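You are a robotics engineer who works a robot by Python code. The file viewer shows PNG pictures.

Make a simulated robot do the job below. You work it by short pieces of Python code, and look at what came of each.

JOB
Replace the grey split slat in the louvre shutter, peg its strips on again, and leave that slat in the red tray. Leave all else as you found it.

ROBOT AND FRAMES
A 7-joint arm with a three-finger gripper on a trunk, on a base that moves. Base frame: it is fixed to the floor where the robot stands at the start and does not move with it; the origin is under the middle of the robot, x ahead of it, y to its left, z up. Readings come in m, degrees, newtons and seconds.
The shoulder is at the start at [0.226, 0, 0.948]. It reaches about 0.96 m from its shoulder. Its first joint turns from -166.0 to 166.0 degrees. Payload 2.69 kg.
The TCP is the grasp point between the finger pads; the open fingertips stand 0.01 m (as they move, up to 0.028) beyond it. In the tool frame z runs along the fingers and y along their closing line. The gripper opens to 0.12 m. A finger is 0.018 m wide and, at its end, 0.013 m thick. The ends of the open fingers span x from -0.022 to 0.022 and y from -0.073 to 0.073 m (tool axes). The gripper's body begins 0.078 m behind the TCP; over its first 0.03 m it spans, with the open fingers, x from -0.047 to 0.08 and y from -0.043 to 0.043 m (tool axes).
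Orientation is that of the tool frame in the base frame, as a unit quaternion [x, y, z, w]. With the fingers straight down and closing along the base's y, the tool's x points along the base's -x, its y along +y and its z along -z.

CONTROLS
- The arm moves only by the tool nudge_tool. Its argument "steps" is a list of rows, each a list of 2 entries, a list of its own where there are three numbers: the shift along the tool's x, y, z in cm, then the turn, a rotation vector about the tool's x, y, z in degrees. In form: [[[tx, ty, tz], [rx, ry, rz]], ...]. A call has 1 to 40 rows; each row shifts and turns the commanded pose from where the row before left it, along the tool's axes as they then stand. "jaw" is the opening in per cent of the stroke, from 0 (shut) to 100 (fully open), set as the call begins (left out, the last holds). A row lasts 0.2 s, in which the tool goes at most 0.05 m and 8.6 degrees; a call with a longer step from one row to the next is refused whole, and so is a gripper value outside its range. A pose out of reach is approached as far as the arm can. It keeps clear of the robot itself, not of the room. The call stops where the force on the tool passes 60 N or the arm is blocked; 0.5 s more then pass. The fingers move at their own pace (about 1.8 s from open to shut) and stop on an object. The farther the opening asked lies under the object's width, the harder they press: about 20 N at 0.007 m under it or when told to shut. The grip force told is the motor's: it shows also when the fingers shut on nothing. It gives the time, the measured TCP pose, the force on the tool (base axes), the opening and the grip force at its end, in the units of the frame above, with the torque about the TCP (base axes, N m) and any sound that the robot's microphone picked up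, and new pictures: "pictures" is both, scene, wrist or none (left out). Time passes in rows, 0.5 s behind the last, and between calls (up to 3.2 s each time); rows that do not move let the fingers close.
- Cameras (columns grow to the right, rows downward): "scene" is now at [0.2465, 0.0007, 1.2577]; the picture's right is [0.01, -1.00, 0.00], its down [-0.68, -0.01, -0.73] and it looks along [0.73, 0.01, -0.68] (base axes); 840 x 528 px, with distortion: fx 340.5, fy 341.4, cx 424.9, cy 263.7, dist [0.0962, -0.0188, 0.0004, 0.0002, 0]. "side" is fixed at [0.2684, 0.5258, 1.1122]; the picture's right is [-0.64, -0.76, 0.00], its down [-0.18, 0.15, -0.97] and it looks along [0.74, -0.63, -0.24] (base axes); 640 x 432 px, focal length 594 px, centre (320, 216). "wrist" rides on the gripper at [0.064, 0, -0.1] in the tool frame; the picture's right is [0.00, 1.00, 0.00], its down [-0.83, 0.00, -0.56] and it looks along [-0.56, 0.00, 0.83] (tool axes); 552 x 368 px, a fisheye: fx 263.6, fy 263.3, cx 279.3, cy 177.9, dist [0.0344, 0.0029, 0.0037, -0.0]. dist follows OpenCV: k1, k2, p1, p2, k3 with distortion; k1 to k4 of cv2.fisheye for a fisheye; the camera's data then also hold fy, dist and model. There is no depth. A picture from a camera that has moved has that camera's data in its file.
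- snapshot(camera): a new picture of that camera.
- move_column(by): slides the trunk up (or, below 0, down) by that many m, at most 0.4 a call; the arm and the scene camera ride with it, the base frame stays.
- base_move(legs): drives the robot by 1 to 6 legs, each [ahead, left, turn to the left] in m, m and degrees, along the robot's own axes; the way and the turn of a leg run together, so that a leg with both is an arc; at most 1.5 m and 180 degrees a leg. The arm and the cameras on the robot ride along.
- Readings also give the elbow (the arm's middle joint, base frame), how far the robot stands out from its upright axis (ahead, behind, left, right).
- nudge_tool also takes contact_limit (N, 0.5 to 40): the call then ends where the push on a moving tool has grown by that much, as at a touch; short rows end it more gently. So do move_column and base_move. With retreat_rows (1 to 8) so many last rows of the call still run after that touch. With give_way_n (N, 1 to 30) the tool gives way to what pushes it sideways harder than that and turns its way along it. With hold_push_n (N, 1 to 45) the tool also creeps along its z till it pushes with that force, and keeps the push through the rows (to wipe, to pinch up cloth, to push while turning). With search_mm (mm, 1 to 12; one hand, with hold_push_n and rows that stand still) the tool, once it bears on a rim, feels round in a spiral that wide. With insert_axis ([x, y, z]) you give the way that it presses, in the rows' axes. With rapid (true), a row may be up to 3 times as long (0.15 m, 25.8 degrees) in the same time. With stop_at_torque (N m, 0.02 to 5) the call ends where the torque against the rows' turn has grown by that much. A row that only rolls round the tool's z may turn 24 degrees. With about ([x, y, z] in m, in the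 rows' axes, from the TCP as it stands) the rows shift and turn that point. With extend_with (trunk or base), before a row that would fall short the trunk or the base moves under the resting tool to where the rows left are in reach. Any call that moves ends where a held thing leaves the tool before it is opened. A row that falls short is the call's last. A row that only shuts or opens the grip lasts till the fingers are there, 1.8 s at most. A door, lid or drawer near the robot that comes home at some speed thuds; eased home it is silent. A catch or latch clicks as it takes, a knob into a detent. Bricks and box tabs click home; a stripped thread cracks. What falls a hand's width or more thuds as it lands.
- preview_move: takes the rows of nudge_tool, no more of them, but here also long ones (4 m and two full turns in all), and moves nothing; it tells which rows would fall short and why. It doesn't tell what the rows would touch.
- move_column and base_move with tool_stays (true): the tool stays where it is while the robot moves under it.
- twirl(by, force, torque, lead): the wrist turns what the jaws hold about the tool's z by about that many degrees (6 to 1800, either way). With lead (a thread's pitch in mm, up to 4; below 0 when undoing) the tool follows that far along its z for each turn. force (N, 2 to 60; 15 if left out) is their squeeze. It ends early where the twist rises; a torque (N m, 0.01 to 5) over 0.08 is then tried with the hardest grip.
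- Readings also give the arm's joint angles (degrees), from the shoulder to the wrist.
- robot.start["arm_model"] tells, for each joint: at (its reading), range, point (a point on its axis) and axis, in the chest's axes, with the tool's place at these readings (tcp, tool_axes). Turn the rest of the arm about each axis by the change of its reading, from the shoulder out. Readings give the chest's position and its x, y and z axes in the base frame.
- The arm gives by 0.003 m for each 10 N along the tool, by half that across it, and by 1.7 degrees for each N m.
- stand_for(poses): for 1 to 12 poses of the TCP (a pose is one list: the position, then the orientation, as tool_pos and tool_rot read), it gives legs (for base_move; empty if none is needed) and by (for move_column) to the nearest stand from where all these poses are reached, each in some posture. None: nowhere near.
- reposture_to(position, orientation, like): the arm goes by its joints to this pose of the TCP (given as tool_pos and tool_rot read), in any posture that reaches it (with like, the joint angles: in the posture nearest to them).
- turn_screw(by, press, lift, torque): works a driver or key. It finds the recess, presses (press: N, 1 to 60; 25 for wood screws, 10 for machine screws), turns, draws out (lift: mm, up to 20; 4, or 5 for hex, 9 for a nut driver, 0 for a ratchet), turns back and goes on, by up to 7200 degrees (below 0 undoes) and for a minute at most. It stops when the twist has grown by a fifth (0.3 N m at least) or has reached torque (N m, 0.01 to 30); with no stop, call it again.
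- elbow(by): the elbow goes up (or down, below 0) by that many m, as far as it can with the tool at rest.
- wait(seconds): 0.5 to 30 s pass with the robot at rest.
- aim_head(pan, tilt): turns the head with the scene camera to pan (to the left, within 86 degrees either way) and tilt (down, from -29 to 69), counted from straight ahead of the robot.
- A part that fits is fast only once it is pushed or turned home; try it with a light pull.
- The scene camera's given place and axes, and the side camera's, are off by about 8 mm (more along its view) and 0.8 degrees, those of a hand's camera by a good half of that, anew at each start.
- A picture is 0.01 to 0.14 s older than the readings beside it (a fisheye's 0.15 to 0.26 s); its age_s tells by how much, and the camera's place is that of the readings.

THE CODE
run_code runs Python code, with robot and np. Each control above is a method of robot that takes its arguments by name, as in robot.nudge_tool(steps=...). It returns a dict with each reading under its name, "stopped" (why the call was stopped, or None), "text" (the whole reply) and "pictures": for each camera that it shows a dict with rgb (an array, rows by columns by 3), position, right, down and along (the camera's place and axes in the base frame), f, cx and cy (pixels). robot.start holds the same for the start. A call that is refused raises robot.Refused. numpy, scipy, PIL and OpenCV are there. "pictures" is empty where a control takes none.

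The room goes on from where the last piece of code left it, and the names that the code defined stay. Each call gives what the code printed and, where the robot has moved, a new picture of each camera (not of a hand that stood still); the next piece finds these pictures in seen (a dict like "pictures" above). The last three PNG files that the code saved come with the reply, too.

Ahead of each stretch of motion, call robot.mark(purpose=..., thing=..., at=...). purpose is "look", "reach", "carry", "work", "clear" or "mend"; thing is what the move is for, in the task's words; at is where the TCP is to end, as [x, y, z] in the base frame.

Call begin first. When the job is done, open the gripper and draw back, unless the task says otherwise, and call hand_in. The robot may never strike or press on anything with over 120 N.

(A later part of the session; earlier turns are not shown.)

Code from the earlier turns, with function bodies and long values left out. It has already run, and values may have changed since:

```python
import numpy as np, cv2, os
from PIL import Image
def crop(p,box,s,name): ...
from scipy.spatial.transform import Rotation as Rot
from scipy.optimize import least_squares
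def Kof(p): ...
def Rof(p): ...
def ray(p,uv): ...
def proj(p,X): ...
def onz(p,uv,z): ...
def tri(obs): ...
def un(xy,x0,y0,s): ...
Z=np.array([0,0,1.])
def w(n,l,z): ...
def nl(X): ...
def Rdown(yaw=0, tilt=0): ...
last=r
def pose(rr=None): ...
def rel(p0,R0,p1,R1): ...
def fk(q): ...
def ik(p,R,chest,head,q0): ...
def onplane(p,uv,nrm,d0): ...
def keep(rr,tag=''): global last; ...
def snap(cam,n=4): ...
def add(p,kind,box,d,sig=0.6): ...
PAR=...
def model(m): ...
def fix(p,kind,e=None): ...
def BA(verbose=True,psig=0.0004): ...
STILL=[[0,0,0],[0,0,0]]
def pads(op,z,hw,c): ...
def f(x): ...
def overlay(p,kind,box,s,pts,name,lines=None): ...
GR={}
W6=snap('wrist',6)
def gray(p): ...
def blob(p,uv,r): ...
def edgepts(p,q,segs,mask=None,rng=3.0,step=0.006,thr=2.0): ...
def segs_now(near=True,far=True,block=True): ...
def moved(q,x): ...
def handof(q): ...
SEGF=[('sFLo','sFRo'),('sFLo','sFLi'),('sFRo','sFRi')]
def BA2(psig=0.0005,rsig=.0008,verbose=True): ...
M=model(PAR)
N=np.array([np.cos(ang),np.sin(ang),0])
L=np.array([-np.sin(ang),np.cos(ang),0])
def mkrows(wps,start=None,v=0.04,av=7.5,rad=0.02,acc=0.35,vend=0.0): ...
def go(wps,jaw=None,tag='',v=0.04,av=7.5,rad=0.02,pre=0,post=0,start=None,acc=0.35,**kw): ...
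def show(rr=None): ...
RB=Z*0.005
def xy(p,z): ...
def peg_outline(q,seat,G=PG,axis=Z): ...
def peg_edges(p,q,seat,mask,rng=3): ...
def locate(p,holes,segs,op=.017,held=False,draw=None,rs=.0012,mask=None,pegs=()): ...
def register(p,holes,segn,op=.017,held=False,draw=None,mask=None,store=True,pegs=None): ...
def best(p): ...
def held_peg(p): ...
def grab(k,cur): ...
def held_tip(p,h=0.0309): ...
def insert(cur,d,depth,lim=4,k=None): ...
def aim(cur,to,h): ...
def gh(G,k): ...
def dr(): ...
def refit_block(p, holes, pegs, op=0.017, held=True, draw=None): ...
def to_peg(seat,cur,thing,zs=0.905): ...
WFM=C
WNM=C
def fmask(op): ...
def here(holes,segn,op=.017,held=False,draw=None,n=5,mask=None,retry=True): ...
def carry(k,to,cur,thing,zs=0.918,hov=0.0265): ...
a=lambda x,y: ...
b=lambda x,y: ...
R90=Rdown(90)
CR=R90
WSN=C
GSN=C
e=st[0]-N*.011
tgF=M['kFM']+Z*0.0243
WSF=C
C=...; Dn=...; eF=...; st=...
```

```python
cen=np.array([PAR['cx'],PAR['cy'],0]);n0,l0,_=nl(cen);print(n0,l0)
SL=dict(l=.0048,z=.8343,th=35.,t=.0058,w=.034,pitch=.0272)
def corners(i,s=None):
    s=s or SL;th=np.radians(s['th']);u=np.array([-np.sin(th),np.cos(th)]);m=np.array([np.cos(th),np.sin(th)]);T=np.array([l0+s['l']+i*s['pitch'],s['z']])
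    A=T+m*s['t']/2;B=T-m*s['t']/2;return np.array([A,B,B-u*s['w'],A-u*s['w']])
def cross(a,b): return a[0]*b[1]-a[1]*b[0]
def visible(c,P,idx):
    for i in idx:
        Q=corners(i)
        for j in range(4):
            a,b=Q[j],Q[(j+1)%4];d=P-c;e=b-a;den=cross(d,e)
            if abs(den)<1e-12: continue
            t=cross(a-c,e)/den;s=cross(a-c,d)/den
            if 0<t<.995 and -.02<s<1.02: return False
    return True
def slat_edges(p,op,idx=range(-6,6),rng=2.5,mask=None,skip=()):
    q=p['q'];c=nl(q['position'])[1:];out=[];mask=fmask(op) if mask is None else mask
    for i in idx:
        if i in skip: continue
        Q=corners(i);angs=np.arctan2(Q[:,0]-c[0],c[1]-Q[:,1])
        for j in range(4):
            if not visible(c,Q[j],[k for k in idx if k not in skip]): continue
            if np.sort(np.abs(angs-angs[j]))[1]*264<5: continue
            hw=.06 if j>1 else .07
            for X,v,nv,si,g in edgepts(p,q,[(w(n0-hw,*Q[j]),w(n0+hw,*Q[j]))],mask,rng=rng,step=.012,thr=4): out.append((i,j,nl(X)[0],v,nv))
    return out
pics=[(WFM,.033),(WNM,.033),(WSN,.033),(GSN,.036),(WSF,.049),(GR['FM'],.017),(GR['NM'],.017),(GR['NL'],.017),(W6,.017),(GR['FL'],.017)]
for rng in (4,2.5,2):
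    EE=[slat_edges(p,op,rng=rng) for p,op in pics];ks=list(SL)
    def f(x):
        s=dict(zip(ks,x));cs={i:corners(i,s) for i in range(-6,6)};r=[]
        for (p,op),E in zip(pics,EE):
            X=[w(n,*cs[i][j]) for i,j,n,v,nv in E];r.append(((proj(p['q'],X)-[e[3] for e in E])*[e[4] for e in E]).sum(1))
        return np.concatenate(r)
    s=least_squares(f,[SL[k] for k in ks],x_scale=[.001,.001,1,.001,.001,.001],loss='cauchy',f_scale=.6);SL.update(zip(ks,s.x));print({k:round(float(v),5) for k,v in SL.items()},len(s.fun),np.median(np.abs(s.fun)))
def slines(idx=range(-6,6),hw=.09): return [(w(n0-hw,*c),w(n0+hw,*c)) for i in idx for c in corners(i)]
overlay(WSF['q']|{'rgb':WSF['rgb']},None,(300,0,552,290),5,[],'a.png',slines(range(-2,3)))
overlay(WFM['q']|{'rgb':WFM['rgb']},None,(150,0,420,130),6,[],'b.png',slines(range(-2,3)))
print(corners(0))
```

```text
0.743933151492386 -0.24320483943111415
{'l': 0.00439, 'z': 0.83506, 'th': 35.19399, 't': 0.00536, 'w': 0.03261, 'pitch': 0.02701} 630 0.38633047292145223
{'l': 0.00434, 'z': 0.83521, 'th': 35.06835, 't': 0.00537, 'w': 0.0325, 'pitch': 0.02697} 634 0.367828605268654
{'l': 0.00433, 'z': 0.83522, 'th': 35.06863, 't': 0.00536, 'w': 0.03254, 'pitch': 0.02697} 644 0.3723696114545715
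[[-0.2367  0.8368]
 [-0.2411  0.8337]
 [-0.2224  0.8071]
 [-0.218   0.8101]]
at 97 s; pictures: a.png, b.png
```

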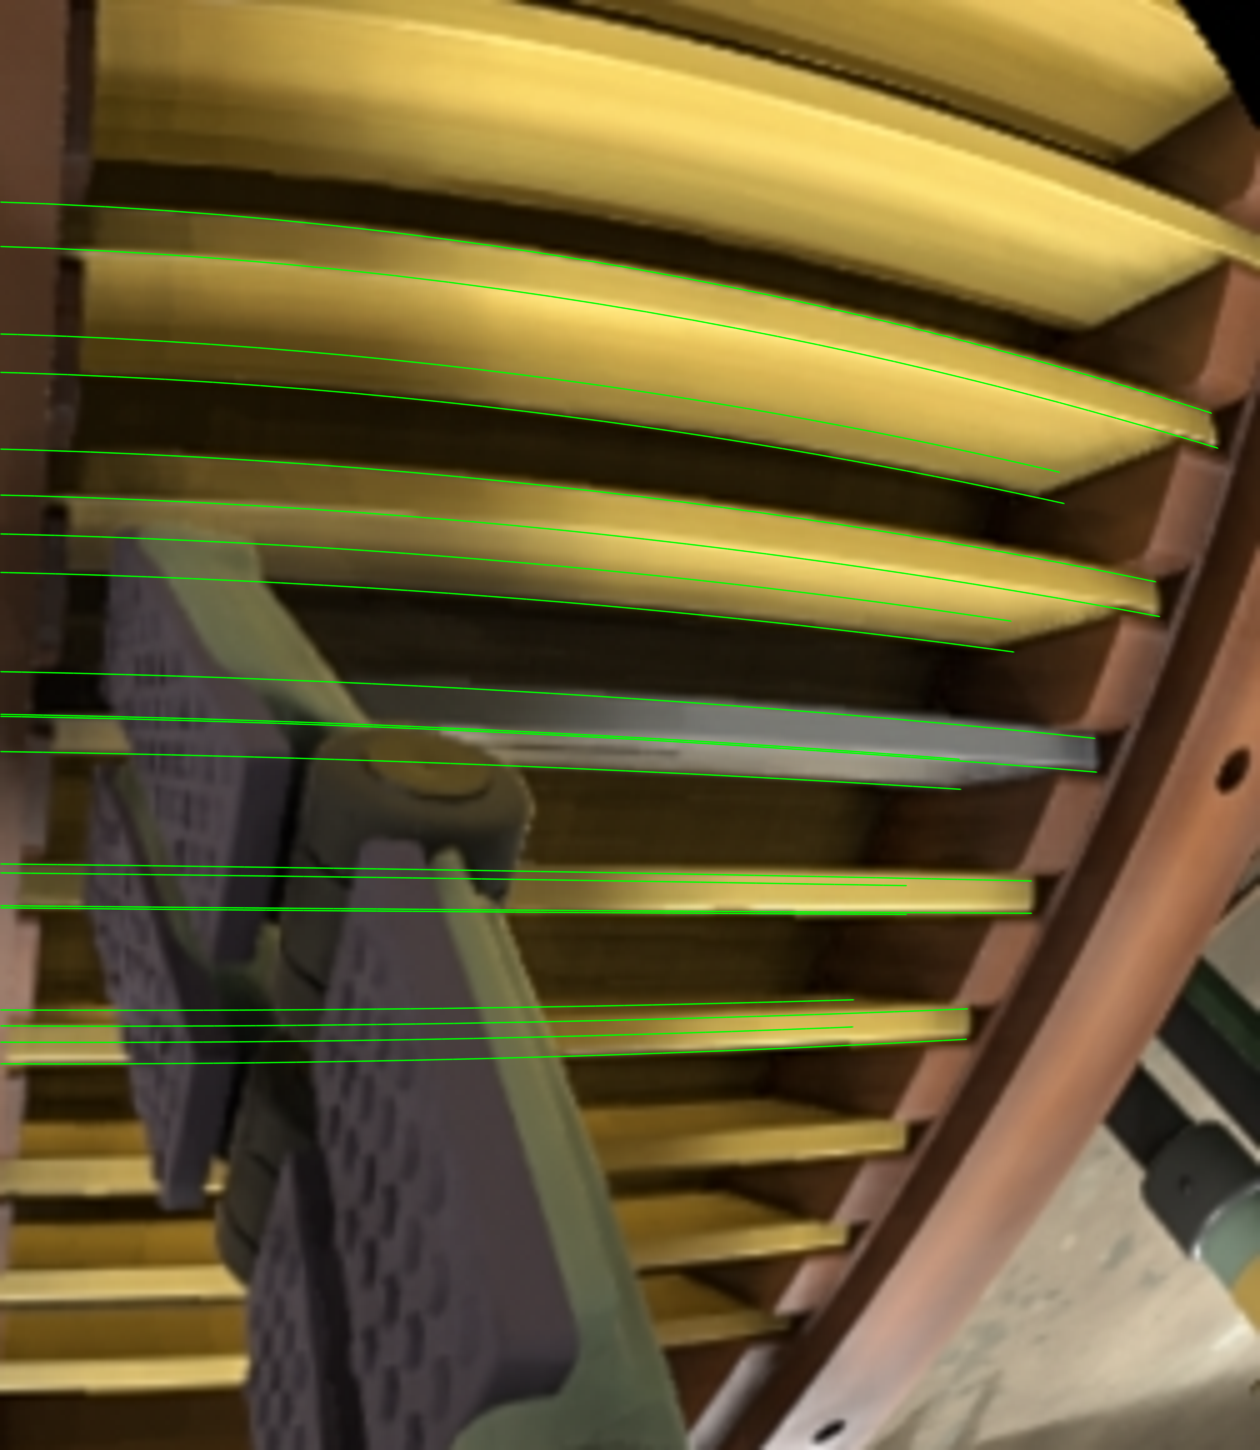

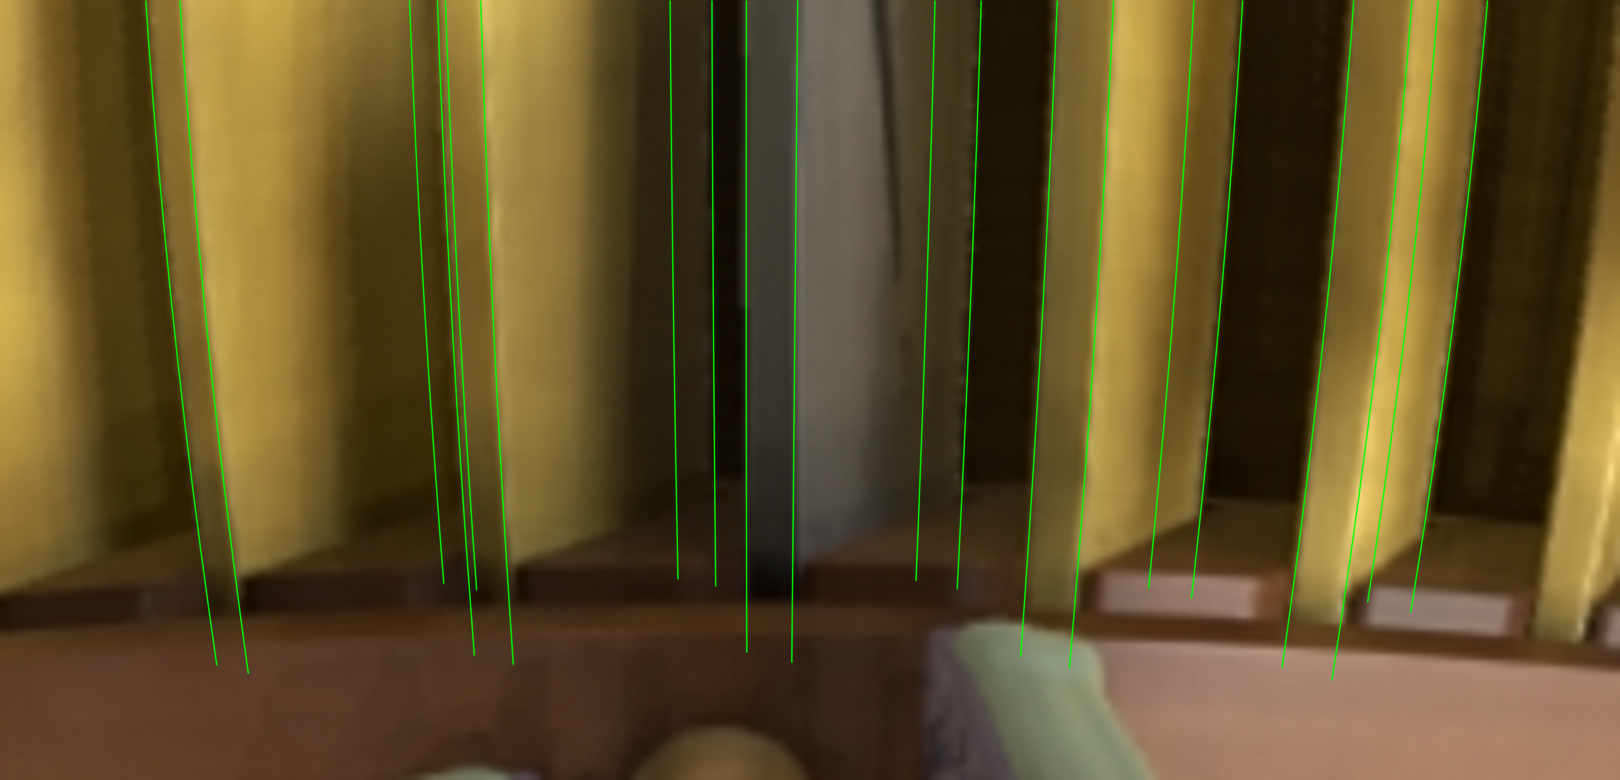

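```python
th=np.radians(35);U=-L*np.sin(th)+Z*np.cos(th);Mn=L*np.cos(th)+Z*np.sin(th)
T0=w(n0,l0+SL['l'],SL['z']);RS=Rdown(180,35)
st=(eF,CR);up=eF+Z*.024
wps=[(T0+U*.075,RS),(T0+U*.052,RS)]
rows=mkrows([(up,CR)],st,v=.015)+mkrows(wps+[(T0+U*.018,RS)],(up,CR),v=[.04,.012,.012],av=8,rad=.012)
pv=robot.preview_move(steps=rows)['text'];print(pv)
if 'every row' in pv:
    robot.mark(purpose='clear',thing='far strip',at=list(up-RB))
    go([(up,CR)],start=st,jaw=41,pre=2,v=.015,tag='release far strip')
    robot.mark(purpose='reach',thing='grey split slat',at=list(T0+U*.013))
    go(wps,start=(up,CR),jaw=7.5,v=[.04,.012],av=8,rad=.012,post=2,tag='to grey slat');CR=RS
    C=snap('wrist',6);C['q']=fix(C,'wrist');print('cam data hand',nl(handof(C['q'])[0]-T0-U*.052)*1000)
    overlay(C,'wrist',(0,0,552,368),3,[],'a.png',slines(range(-3,4)))
    Dn=snap('side');crop(Dn,(300,200,480,330),8,'b.png')
```

```text
every row is in reach
t 99.0 stopped None nlz [ 0.8556 -0.244   0.8934] F(nlz) [-0.7 -0.5 -0.5] T [-0.02  0.02 -0.04] grip 0.0497 0.0 q [-54.6, 105.5, 89.1, 93.9, 74.6, 89.9, 33.3] chest z 1.0224
    rows 7 rot err [ 0.07 -0.09  0.21]
t 102.9 stopped None nlz [ 0.7441 -0.2691  0.873 ] F(nlz) [ 0.7 -0.2 -1. ] T [0.   0.   0.01] grip 0.0091 0.1 q [-35.6, 117.5, 105.3, 106.1, 72.5, 103.9, -79.8] chest z 1.0219
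    ['mean force: [0.47, 0.28, -0.19]']
    rows 19 rot err [ 0.05 -0.13  0.01]
cam data hand [ 2.821  -4.6463 -1.0104]
at 103 s; pictures: scene, wrist, side, a.png, b.png
```

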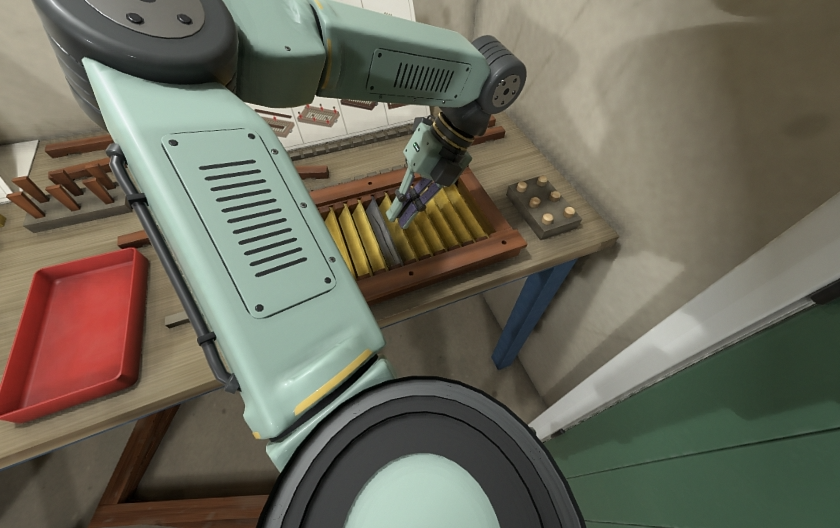

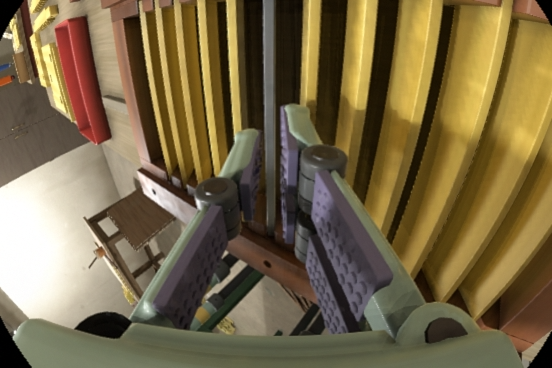

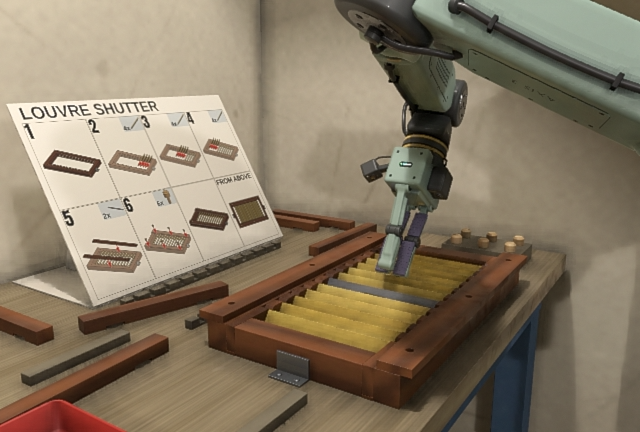

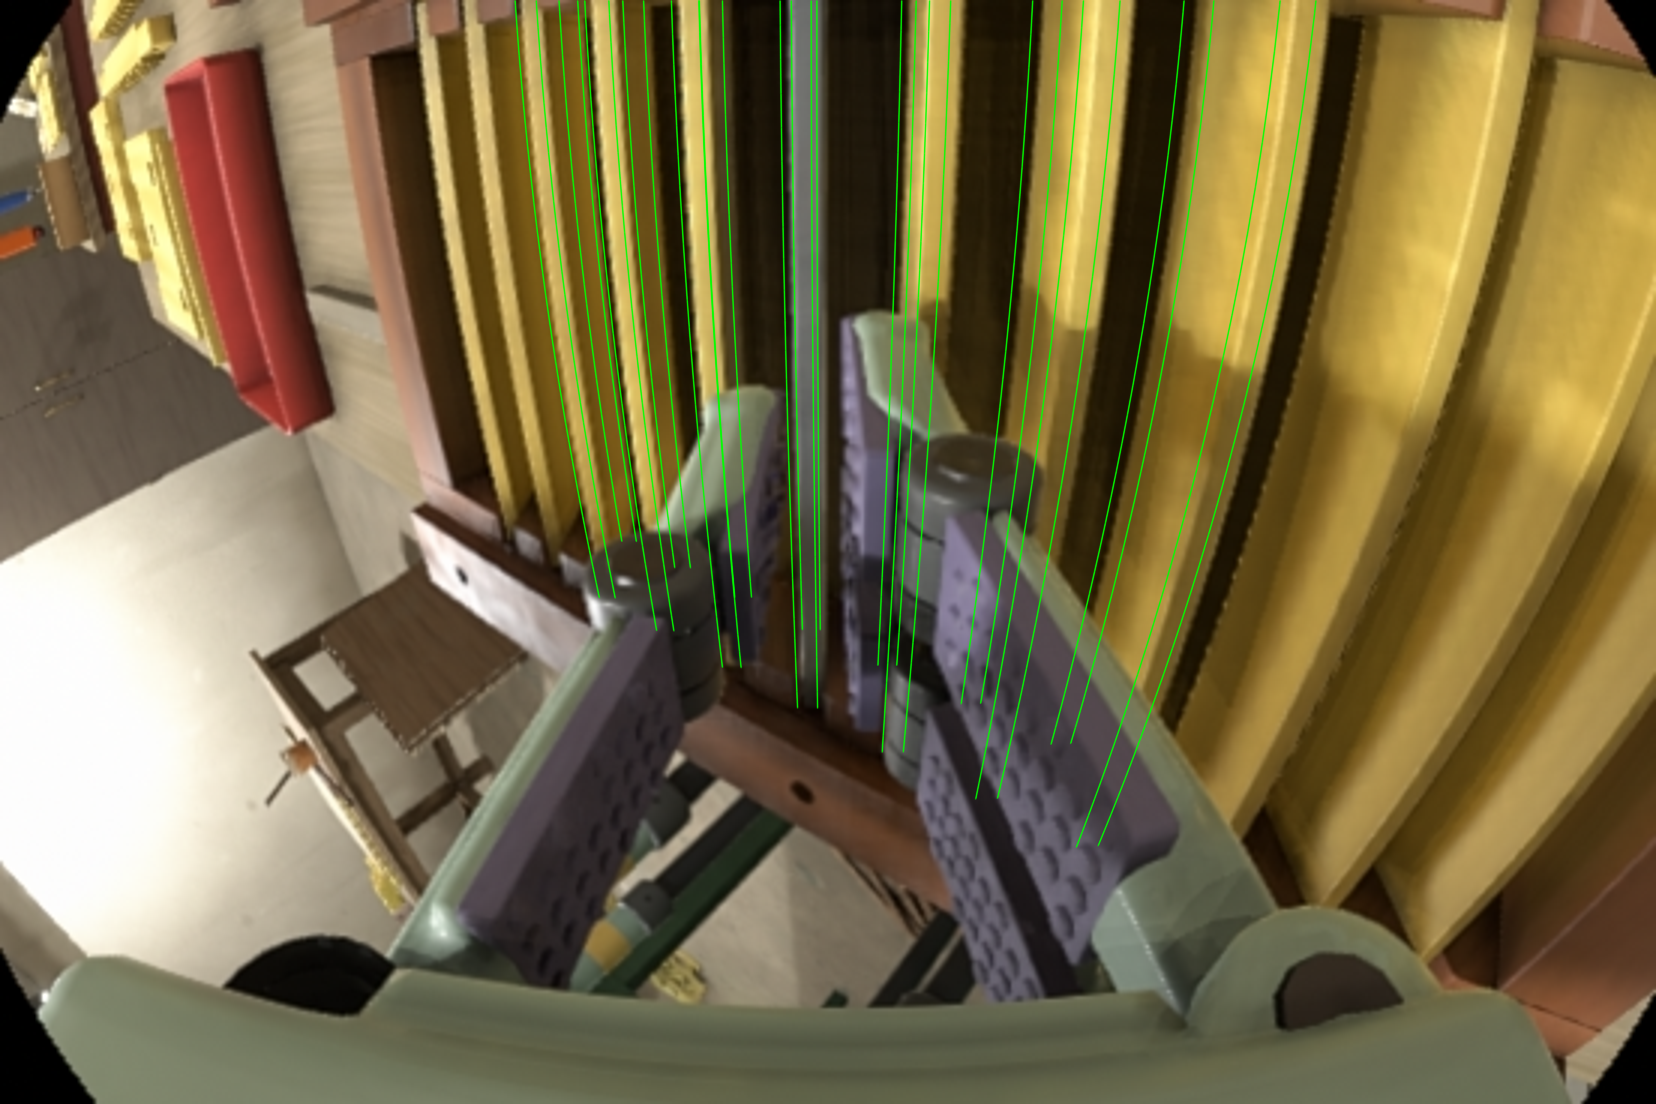

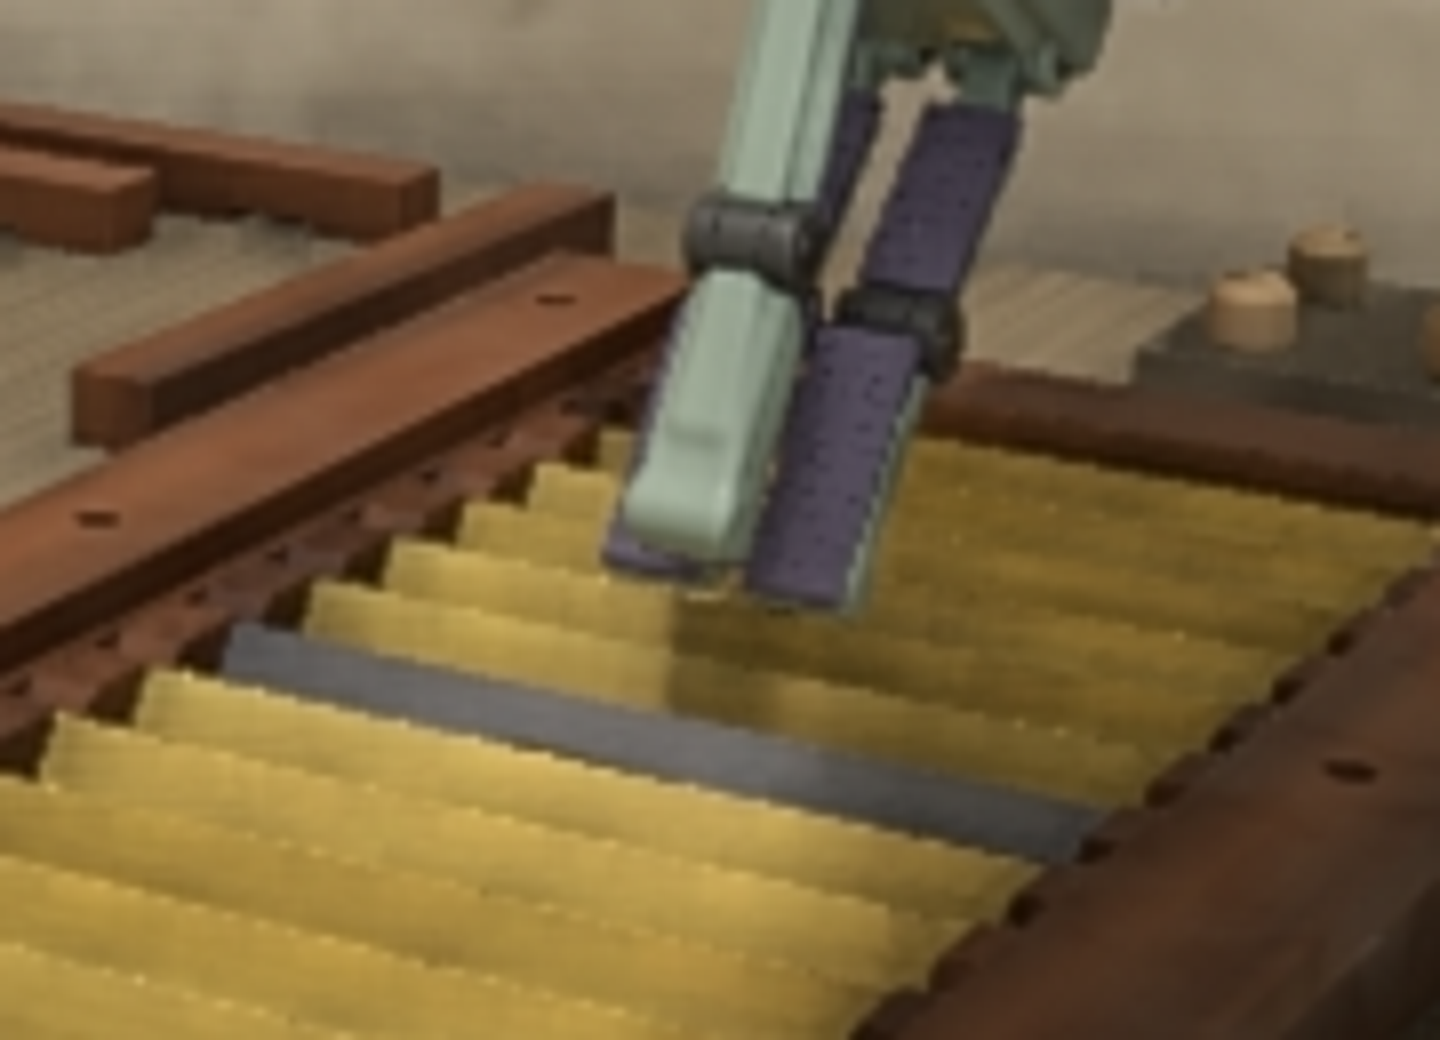

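```python
CI=.0786
def junctions(p,q,mask,rng,skip=(),ci=None):
    ci=ci or CI;c=nl(q['position']);out=[];idx=[k for k in range(-6,6) if k not in skip]
    for sg in (-1,1):
        if (c[0]-n0)*sg>ci-.01: continue
        for i in idx:
            Q=corners(i);side=(c[1:]-Q[0])@[np.cos(th),np.sin(th)]
            if abs(side)<.035: continue
            a,b=(Q[0],Q[3]) if side>0 else (Q[1],Q[2])
            for t in (.2,.35,.5,.65,.8):
                Pm=a+(b-a)*t
                if not visible(c[1:],Pm+np.sign(side)*np.array([np.cos(th),np.sin(th)])*.002,idx): continue
                e=(b-a)/np.linalg.norm(b-a)*.001
                for X,v,nv,si,g in edgepts(p,q,[(w(n0+sg*ci,*(Pm-e)),w(n0+sg*ci,*(Pm+e)))],mask,rng=rng,thr=4)[:1]: out.append((X,v,nv,sg,np.sign(side)))
    return out
for nm,(p,op) in zip('WFM WNM WSN GSN WSF FM NM NL W6 FL'.split(),pics):
    J=junctions(p,p['q'],fmask(op),3);o=[]
    for sg in (-1,1):
        for sd_ in (-1,1):
            E=[e for e in J if e[3]==sg and e[4]==sd_]
            if len(E)>4:
                s=least_squares(lambda x:((proj(p['q'],[e[0]+N*sg*x[0] for e in E])-[e[1] for e in E])*[e[2] for e in E]).sum(1),[0],x_scale=.001,loss='cauchy',f_scale=.5);o.append((sg,sd_,len(E),round((CI+s.x[0])*1000,1)))
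    print(nm,o)
def mask9():
    m=np.zeros((368,552),np.uint8)
    for pl in [[(228,124),(264,124),(262,170),(256,224),(242,245),(195,335),(122,335),(190,205),(190,178),(216,168)],[(277,99),(314,99),(328,138),(352,150),(440,300),(490,320),(490,340),(320,340),(294,262),(278,245)],[(0,312),(130,305),(200,326),(380,326),(420,298),(552,310),(552,368),(0,368)]]: cv2.fillPoly(m,[np.array(pl)],1)
    return m
def locate_slats(p,skip=(),mask=None,draw=None,x0=None,rngs=(5,3,2,2)):
    q0=fix(p,'wrist');x=np.zeros(6) if x0 is None else np.array(x0,float);mask=mask9() if mask is None else mask
    for rng in rngs:
        p['q']=moved(q0,x);E=[(w(n,*corners(i)[j]),v,nv) for i,j,n,v,nv in slat_edges(p,0,rng=rng,mask=mask,skip=skip)];J=junctions(p,p['q'],mask,rng,skip);A=E+[e[:3] for e in J]
        def f(x): return np.r_[x[:3]/.003,x[3:]/.003,((proj(moved(q0,x),[e[0] for e in A])-[e[1] for e in A])*[e[2] for e in A]).sum(1)/.6]
        s=least_squares(f,x,x_scale=.001,loss='cauchy');x=s.x
    p['q']=q=moved(q0,x);p['hand']=handof(q);p['x']=x;d=p['hand'][0]-T0
    print('  hand (n,m,u) mm',np.array([d@N,d@Mn,d@U])*1000,'rot (n,m,u)',(np.degrees(Rot.from_matrix(p['hand'][1]@RS.T).as_rotvec())@np.array([N,Mn,U]).T).round(2),'x',(nl(x[:3])*1000).round(1),len(E),len(J),[sum(e[3]==g for e in J) for g in (-1,1)],np.median(np.abs(s.fun[6:]))*.6,np.median(np.abs(s.fun[-len(J):]))*.6)
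    if draw:
        im=cv2.resize(p['rgb'],None,fx=3,fy=3,interpolation=cv2.INTER_CUBIC)
        for X,v,*_ in A:
            cv2.circle(im,tuple(np.round((v+.5)*3-.5).astype(int).tolist()),2,(0,255,0),-1);cv2.circle(im,tuple(np.round((proj(q,X)+.5)*3-.5).astype(int).tolist()),1,(255,0,0),-1)
        Image.fromarray(im).save(draw)
locate_slats(C,draw='a.png',x0=np.r_[Mn*.002,0,0,0]);WGH=C
```

```text
WFM [(1, 1, 35, np.float64(80.1))]
WNM [(1, 1, 22, np.float64(81.9))]
WSN [(1, -1, 13, np.float64(81.2)), (1, 1, 14, np.float64(83.4))]
GSN [(1, -1, 13, np.float64(80.7)), (1, 1, 12, np.float64(82.6))]
WSF [(-1, -1, 14, np.float64(82.7)), (-1, 1, 14, np.float64(81.5))]
FM [(1, 1, 27, np.float64(80.1))]
NM [(1, 1, 18, np.float64(82.3))]
NL [(1, 1, 24, np.float64(81.3))]
W6 [(1, -1, 18, np.float64(74.7))]
FL [(1, 1, 11, np.float64(80.5))]
  hand (n,m,u) mm [-0.5514 -2.457  53.2811] rot (n,m,u) [ 0.25 -0.07  0.33] x [-2.9  2.3  0.6] 165 13 [7, 6] 0.20895100625365728 0.46805250117310804
at 103 s; pictures: a.png
```

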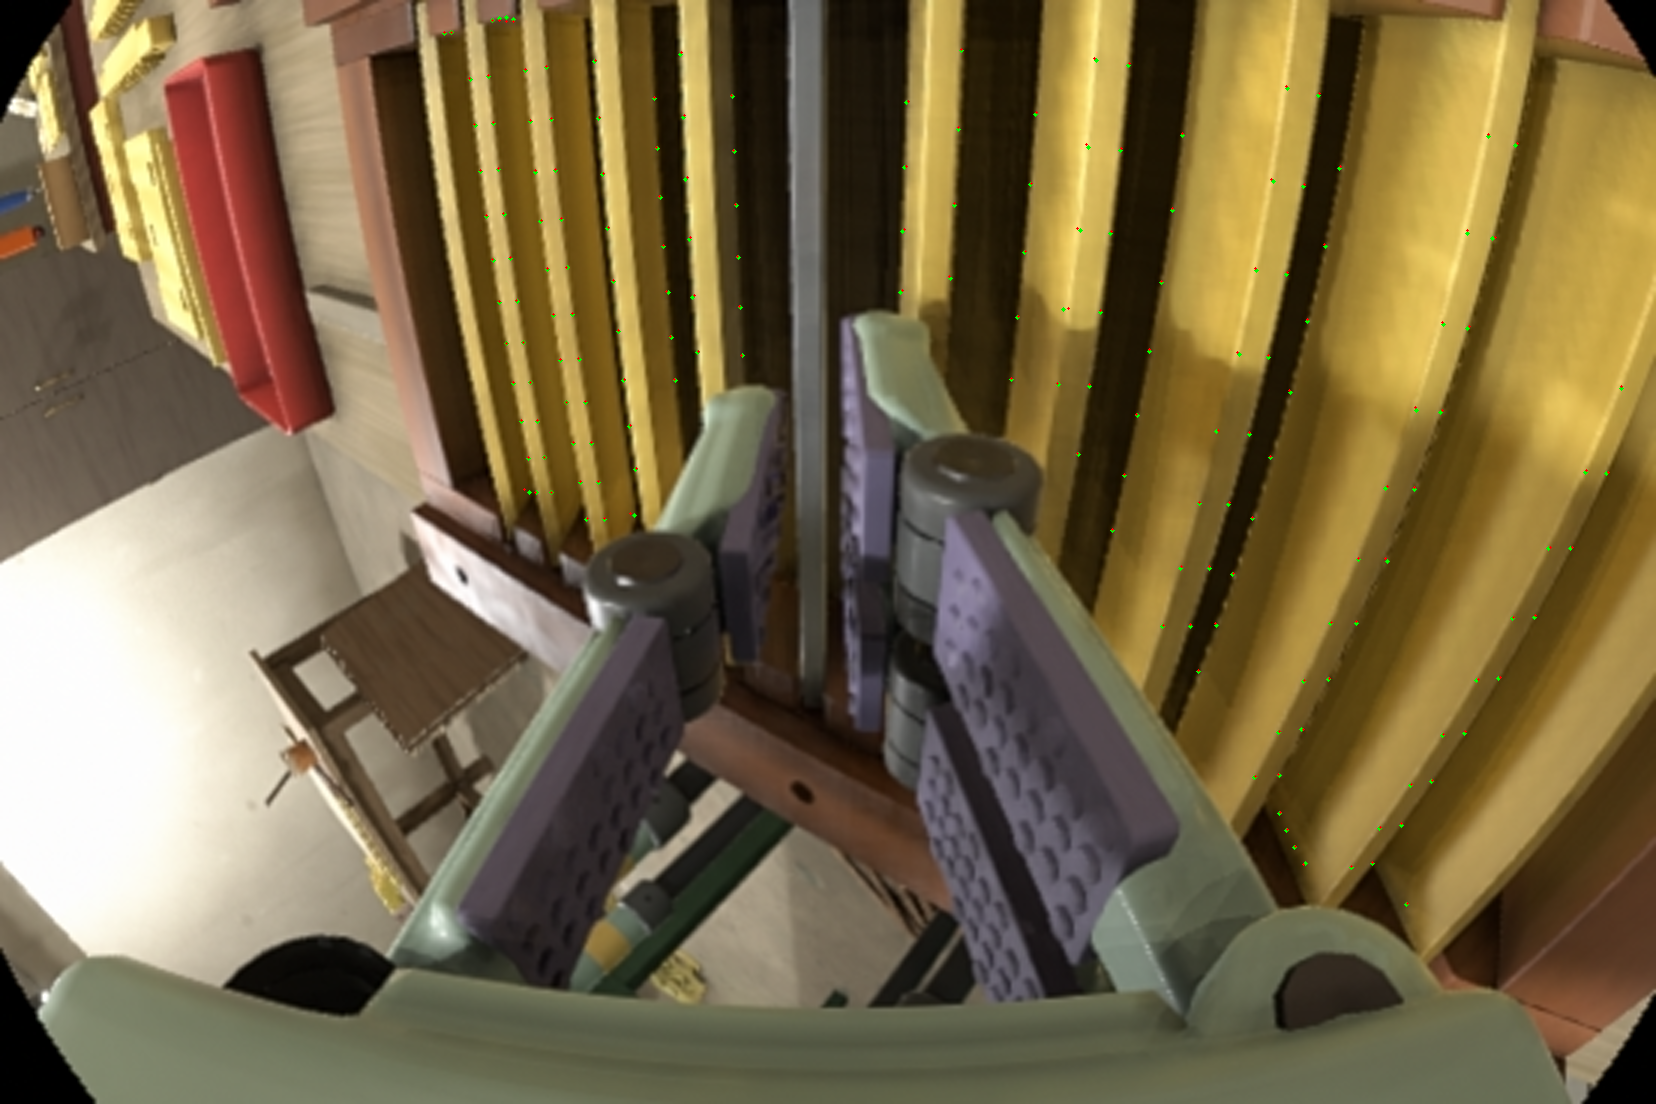

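```python
CI=.080
locate_slats(C,x0=C['x'],rngs=(3,2,2))
go([(T0+U*.047,RS),(T0+U*.018,RS)],start=(C['hand'][0],CR),rad=.002,v=.006,tag='down grey',contact_limit=4,post=1)
if not last['stopped']:
    C=snap('wrist',6);locate_slats(C,x0=C['x'] if 'x' in C else WGH['x'],draw='a.png')
    d=C['hand'][0]-T0
    if abs(d@Mn)<.0012:
        keep(robot.nudge_tool(steps=[STILL,STILL],jaw=0),'grip');show()
        C=snap('wrist',6);locate_slats(C,x0=WGH['x'],draw='a.png');WGG=C
    Dn=snap('side');crop(Dn,(300,200,480,330),8,'b.png')
```

```text
hand (n,m,u) mm [ 1.5852 -2.411  53.3506] rot (n,m,u) [ 0.24 -0.16  0.24] x [-0.9  2.1  0.7] 161 14 [7, 7] 0.18700442113229396 0.327388016989665
t 105.2 stopped None nlz [ 0.7428 -0.2451  0.8454] F(nlz) [-0.5 -0.4  0.1] T [-0.02 -0.   -0.04] grip 0.0091 0.0 q [-38.5, 116.0, 107.4, 109.4, 75.4, 101.0, -80.3] chest z 1.0219
    rows 10 rot err [ 0.08  0.01 -0.07]
  hand (n,m,u) mm [ 9.4737  1.1144 17.0032] rot (n,m,u) [ 0.25 -0.09  0.19] x [7.5 0.2 0.5] 140 1 [1, 0] 0.15856028195014696 0.10624320664017019
t 106.2 stopped None nlz [ 0.7417 -0.2457  0.8443] F(nlz) [-0.3 -2.9  0.6] T [-0.07 -0.01 -0.02] grip 0.0059 19.2 q [-38.5, 115.9, 107.4, 109.4, 75.4, 100.9, -80.3] chest z 1.0215
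    ['mean force: [0.66, -1.54, -0.21]']
  hand (n,m,u) mm [ 0.7925  0.4824 16.0638] rot (n,m,u) [ 0.07 -0.11  0.15] x [-0.4  0.7 -0.3] 152 4 [3, 1] 0.1731151627640248 0.36224655045009835
at 106 s; pictures: scene, wrist, side, a.png, b.png
```

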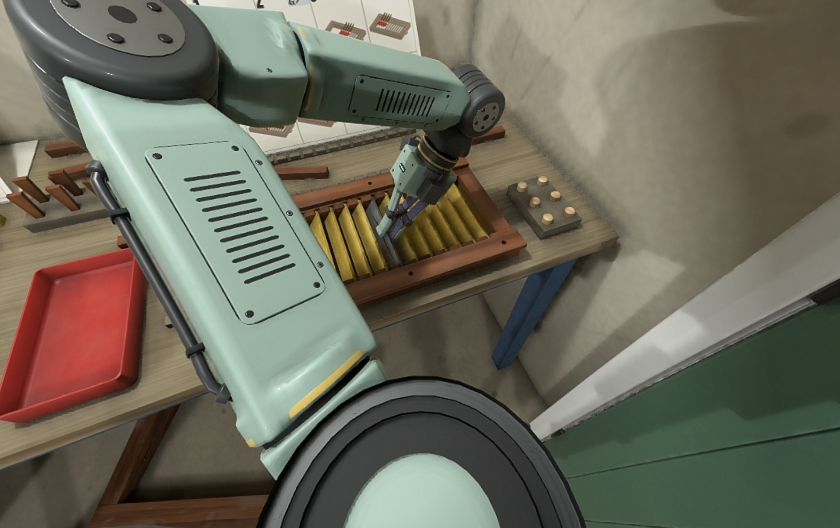

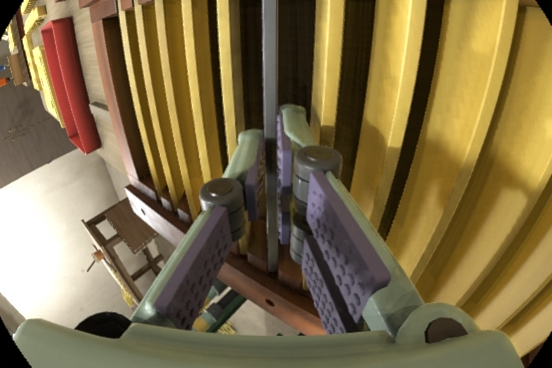

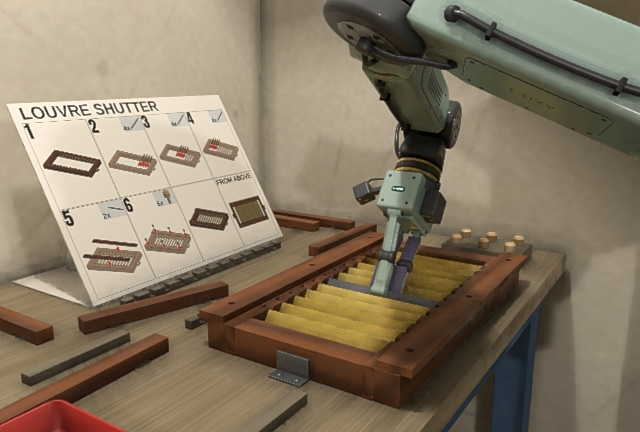

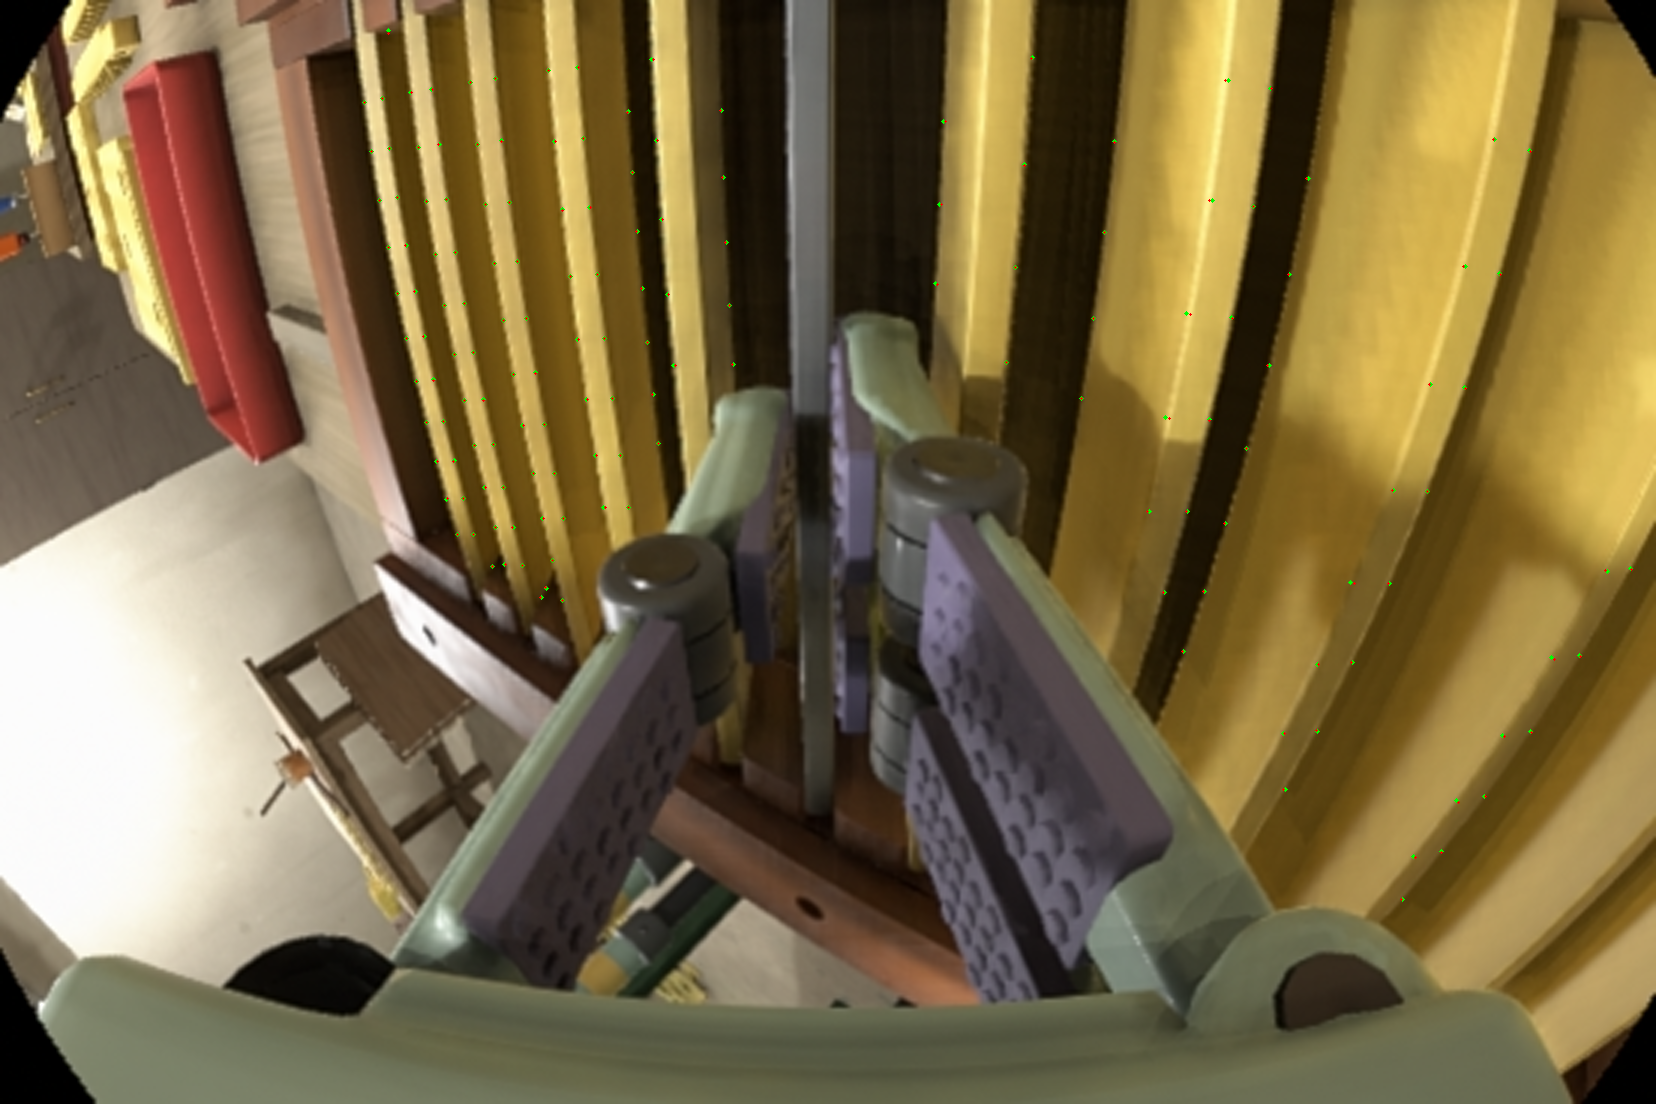

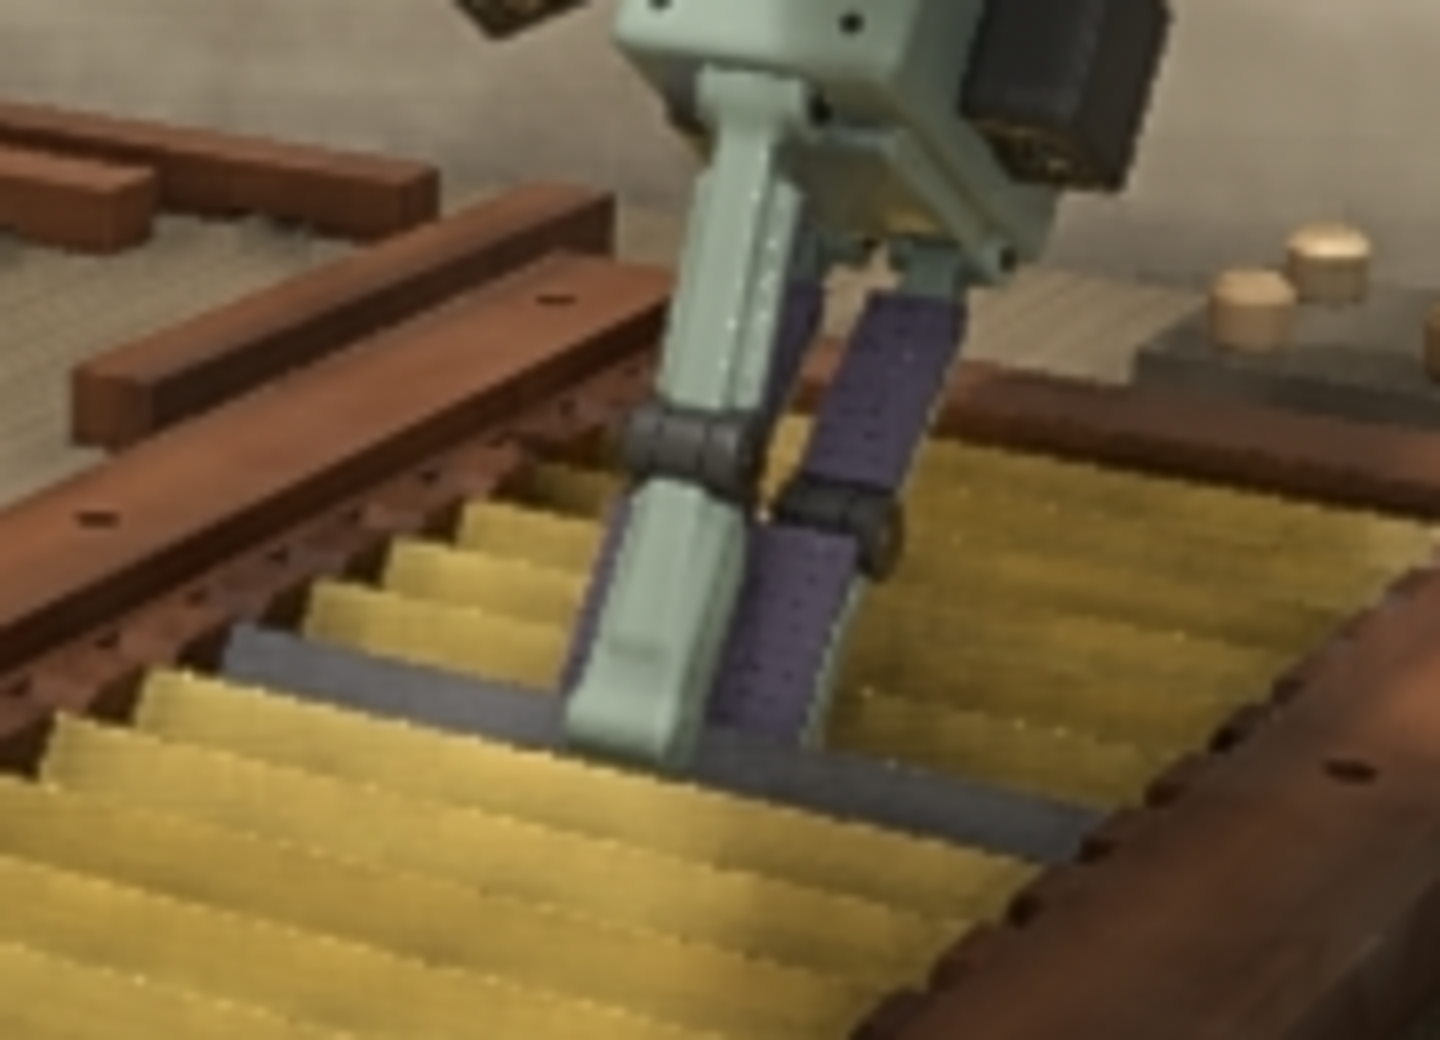

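```python
DGG=snap('side',6);SGG=snap('scene',6);RGG=last
st=best(WGG);out=st[0]+U*.042-Mn*.0003
robot.mark(purpose='work',thing='grey split slat',at=list(out-U*.005))
go([(st[0]+U*.004-Mn*.0003,RS),(out,RS)],start=st,v=.007,rad=.001,tag='pull grey',contact_limit=15,post=1)
WGO=snap('wrist',6);locate_slats(WGO,skip=(0,),x0=WGH['x'],draw='a.png');DGO=snap('side',6);SGO=snap('scene',6)
crop(DGO,(300,200,480,330),8,'b.png');crop(SGO,(345,165,445,285),10,'c.png')
```

```text
t 108.7 stopped None nlz [ 0.7425 -0.2698  0.8795] F(nlz) [-0.7  0.   0.1] T [0.   0.01 0.04] grip 0.0059 19.0 q [-35.9, 118.2, 104.7, 106.5, 71.7, 104.1, -79.8] chest z 1.0216
    rows 10 rot err [ 0.1   0.16 -0.14]
  hand (n,m,u) mm [ 6.0783  5.6863 56.5841] rot (n,m,u) [-1.93  0.98  0.55] x [7.8 8.9 2.3] 130 17 [8, 9] 0.6633307336867776 0.394229150178121
at 109 s; pictures: scene, wrist, side, a.png, b.png, c.png
```

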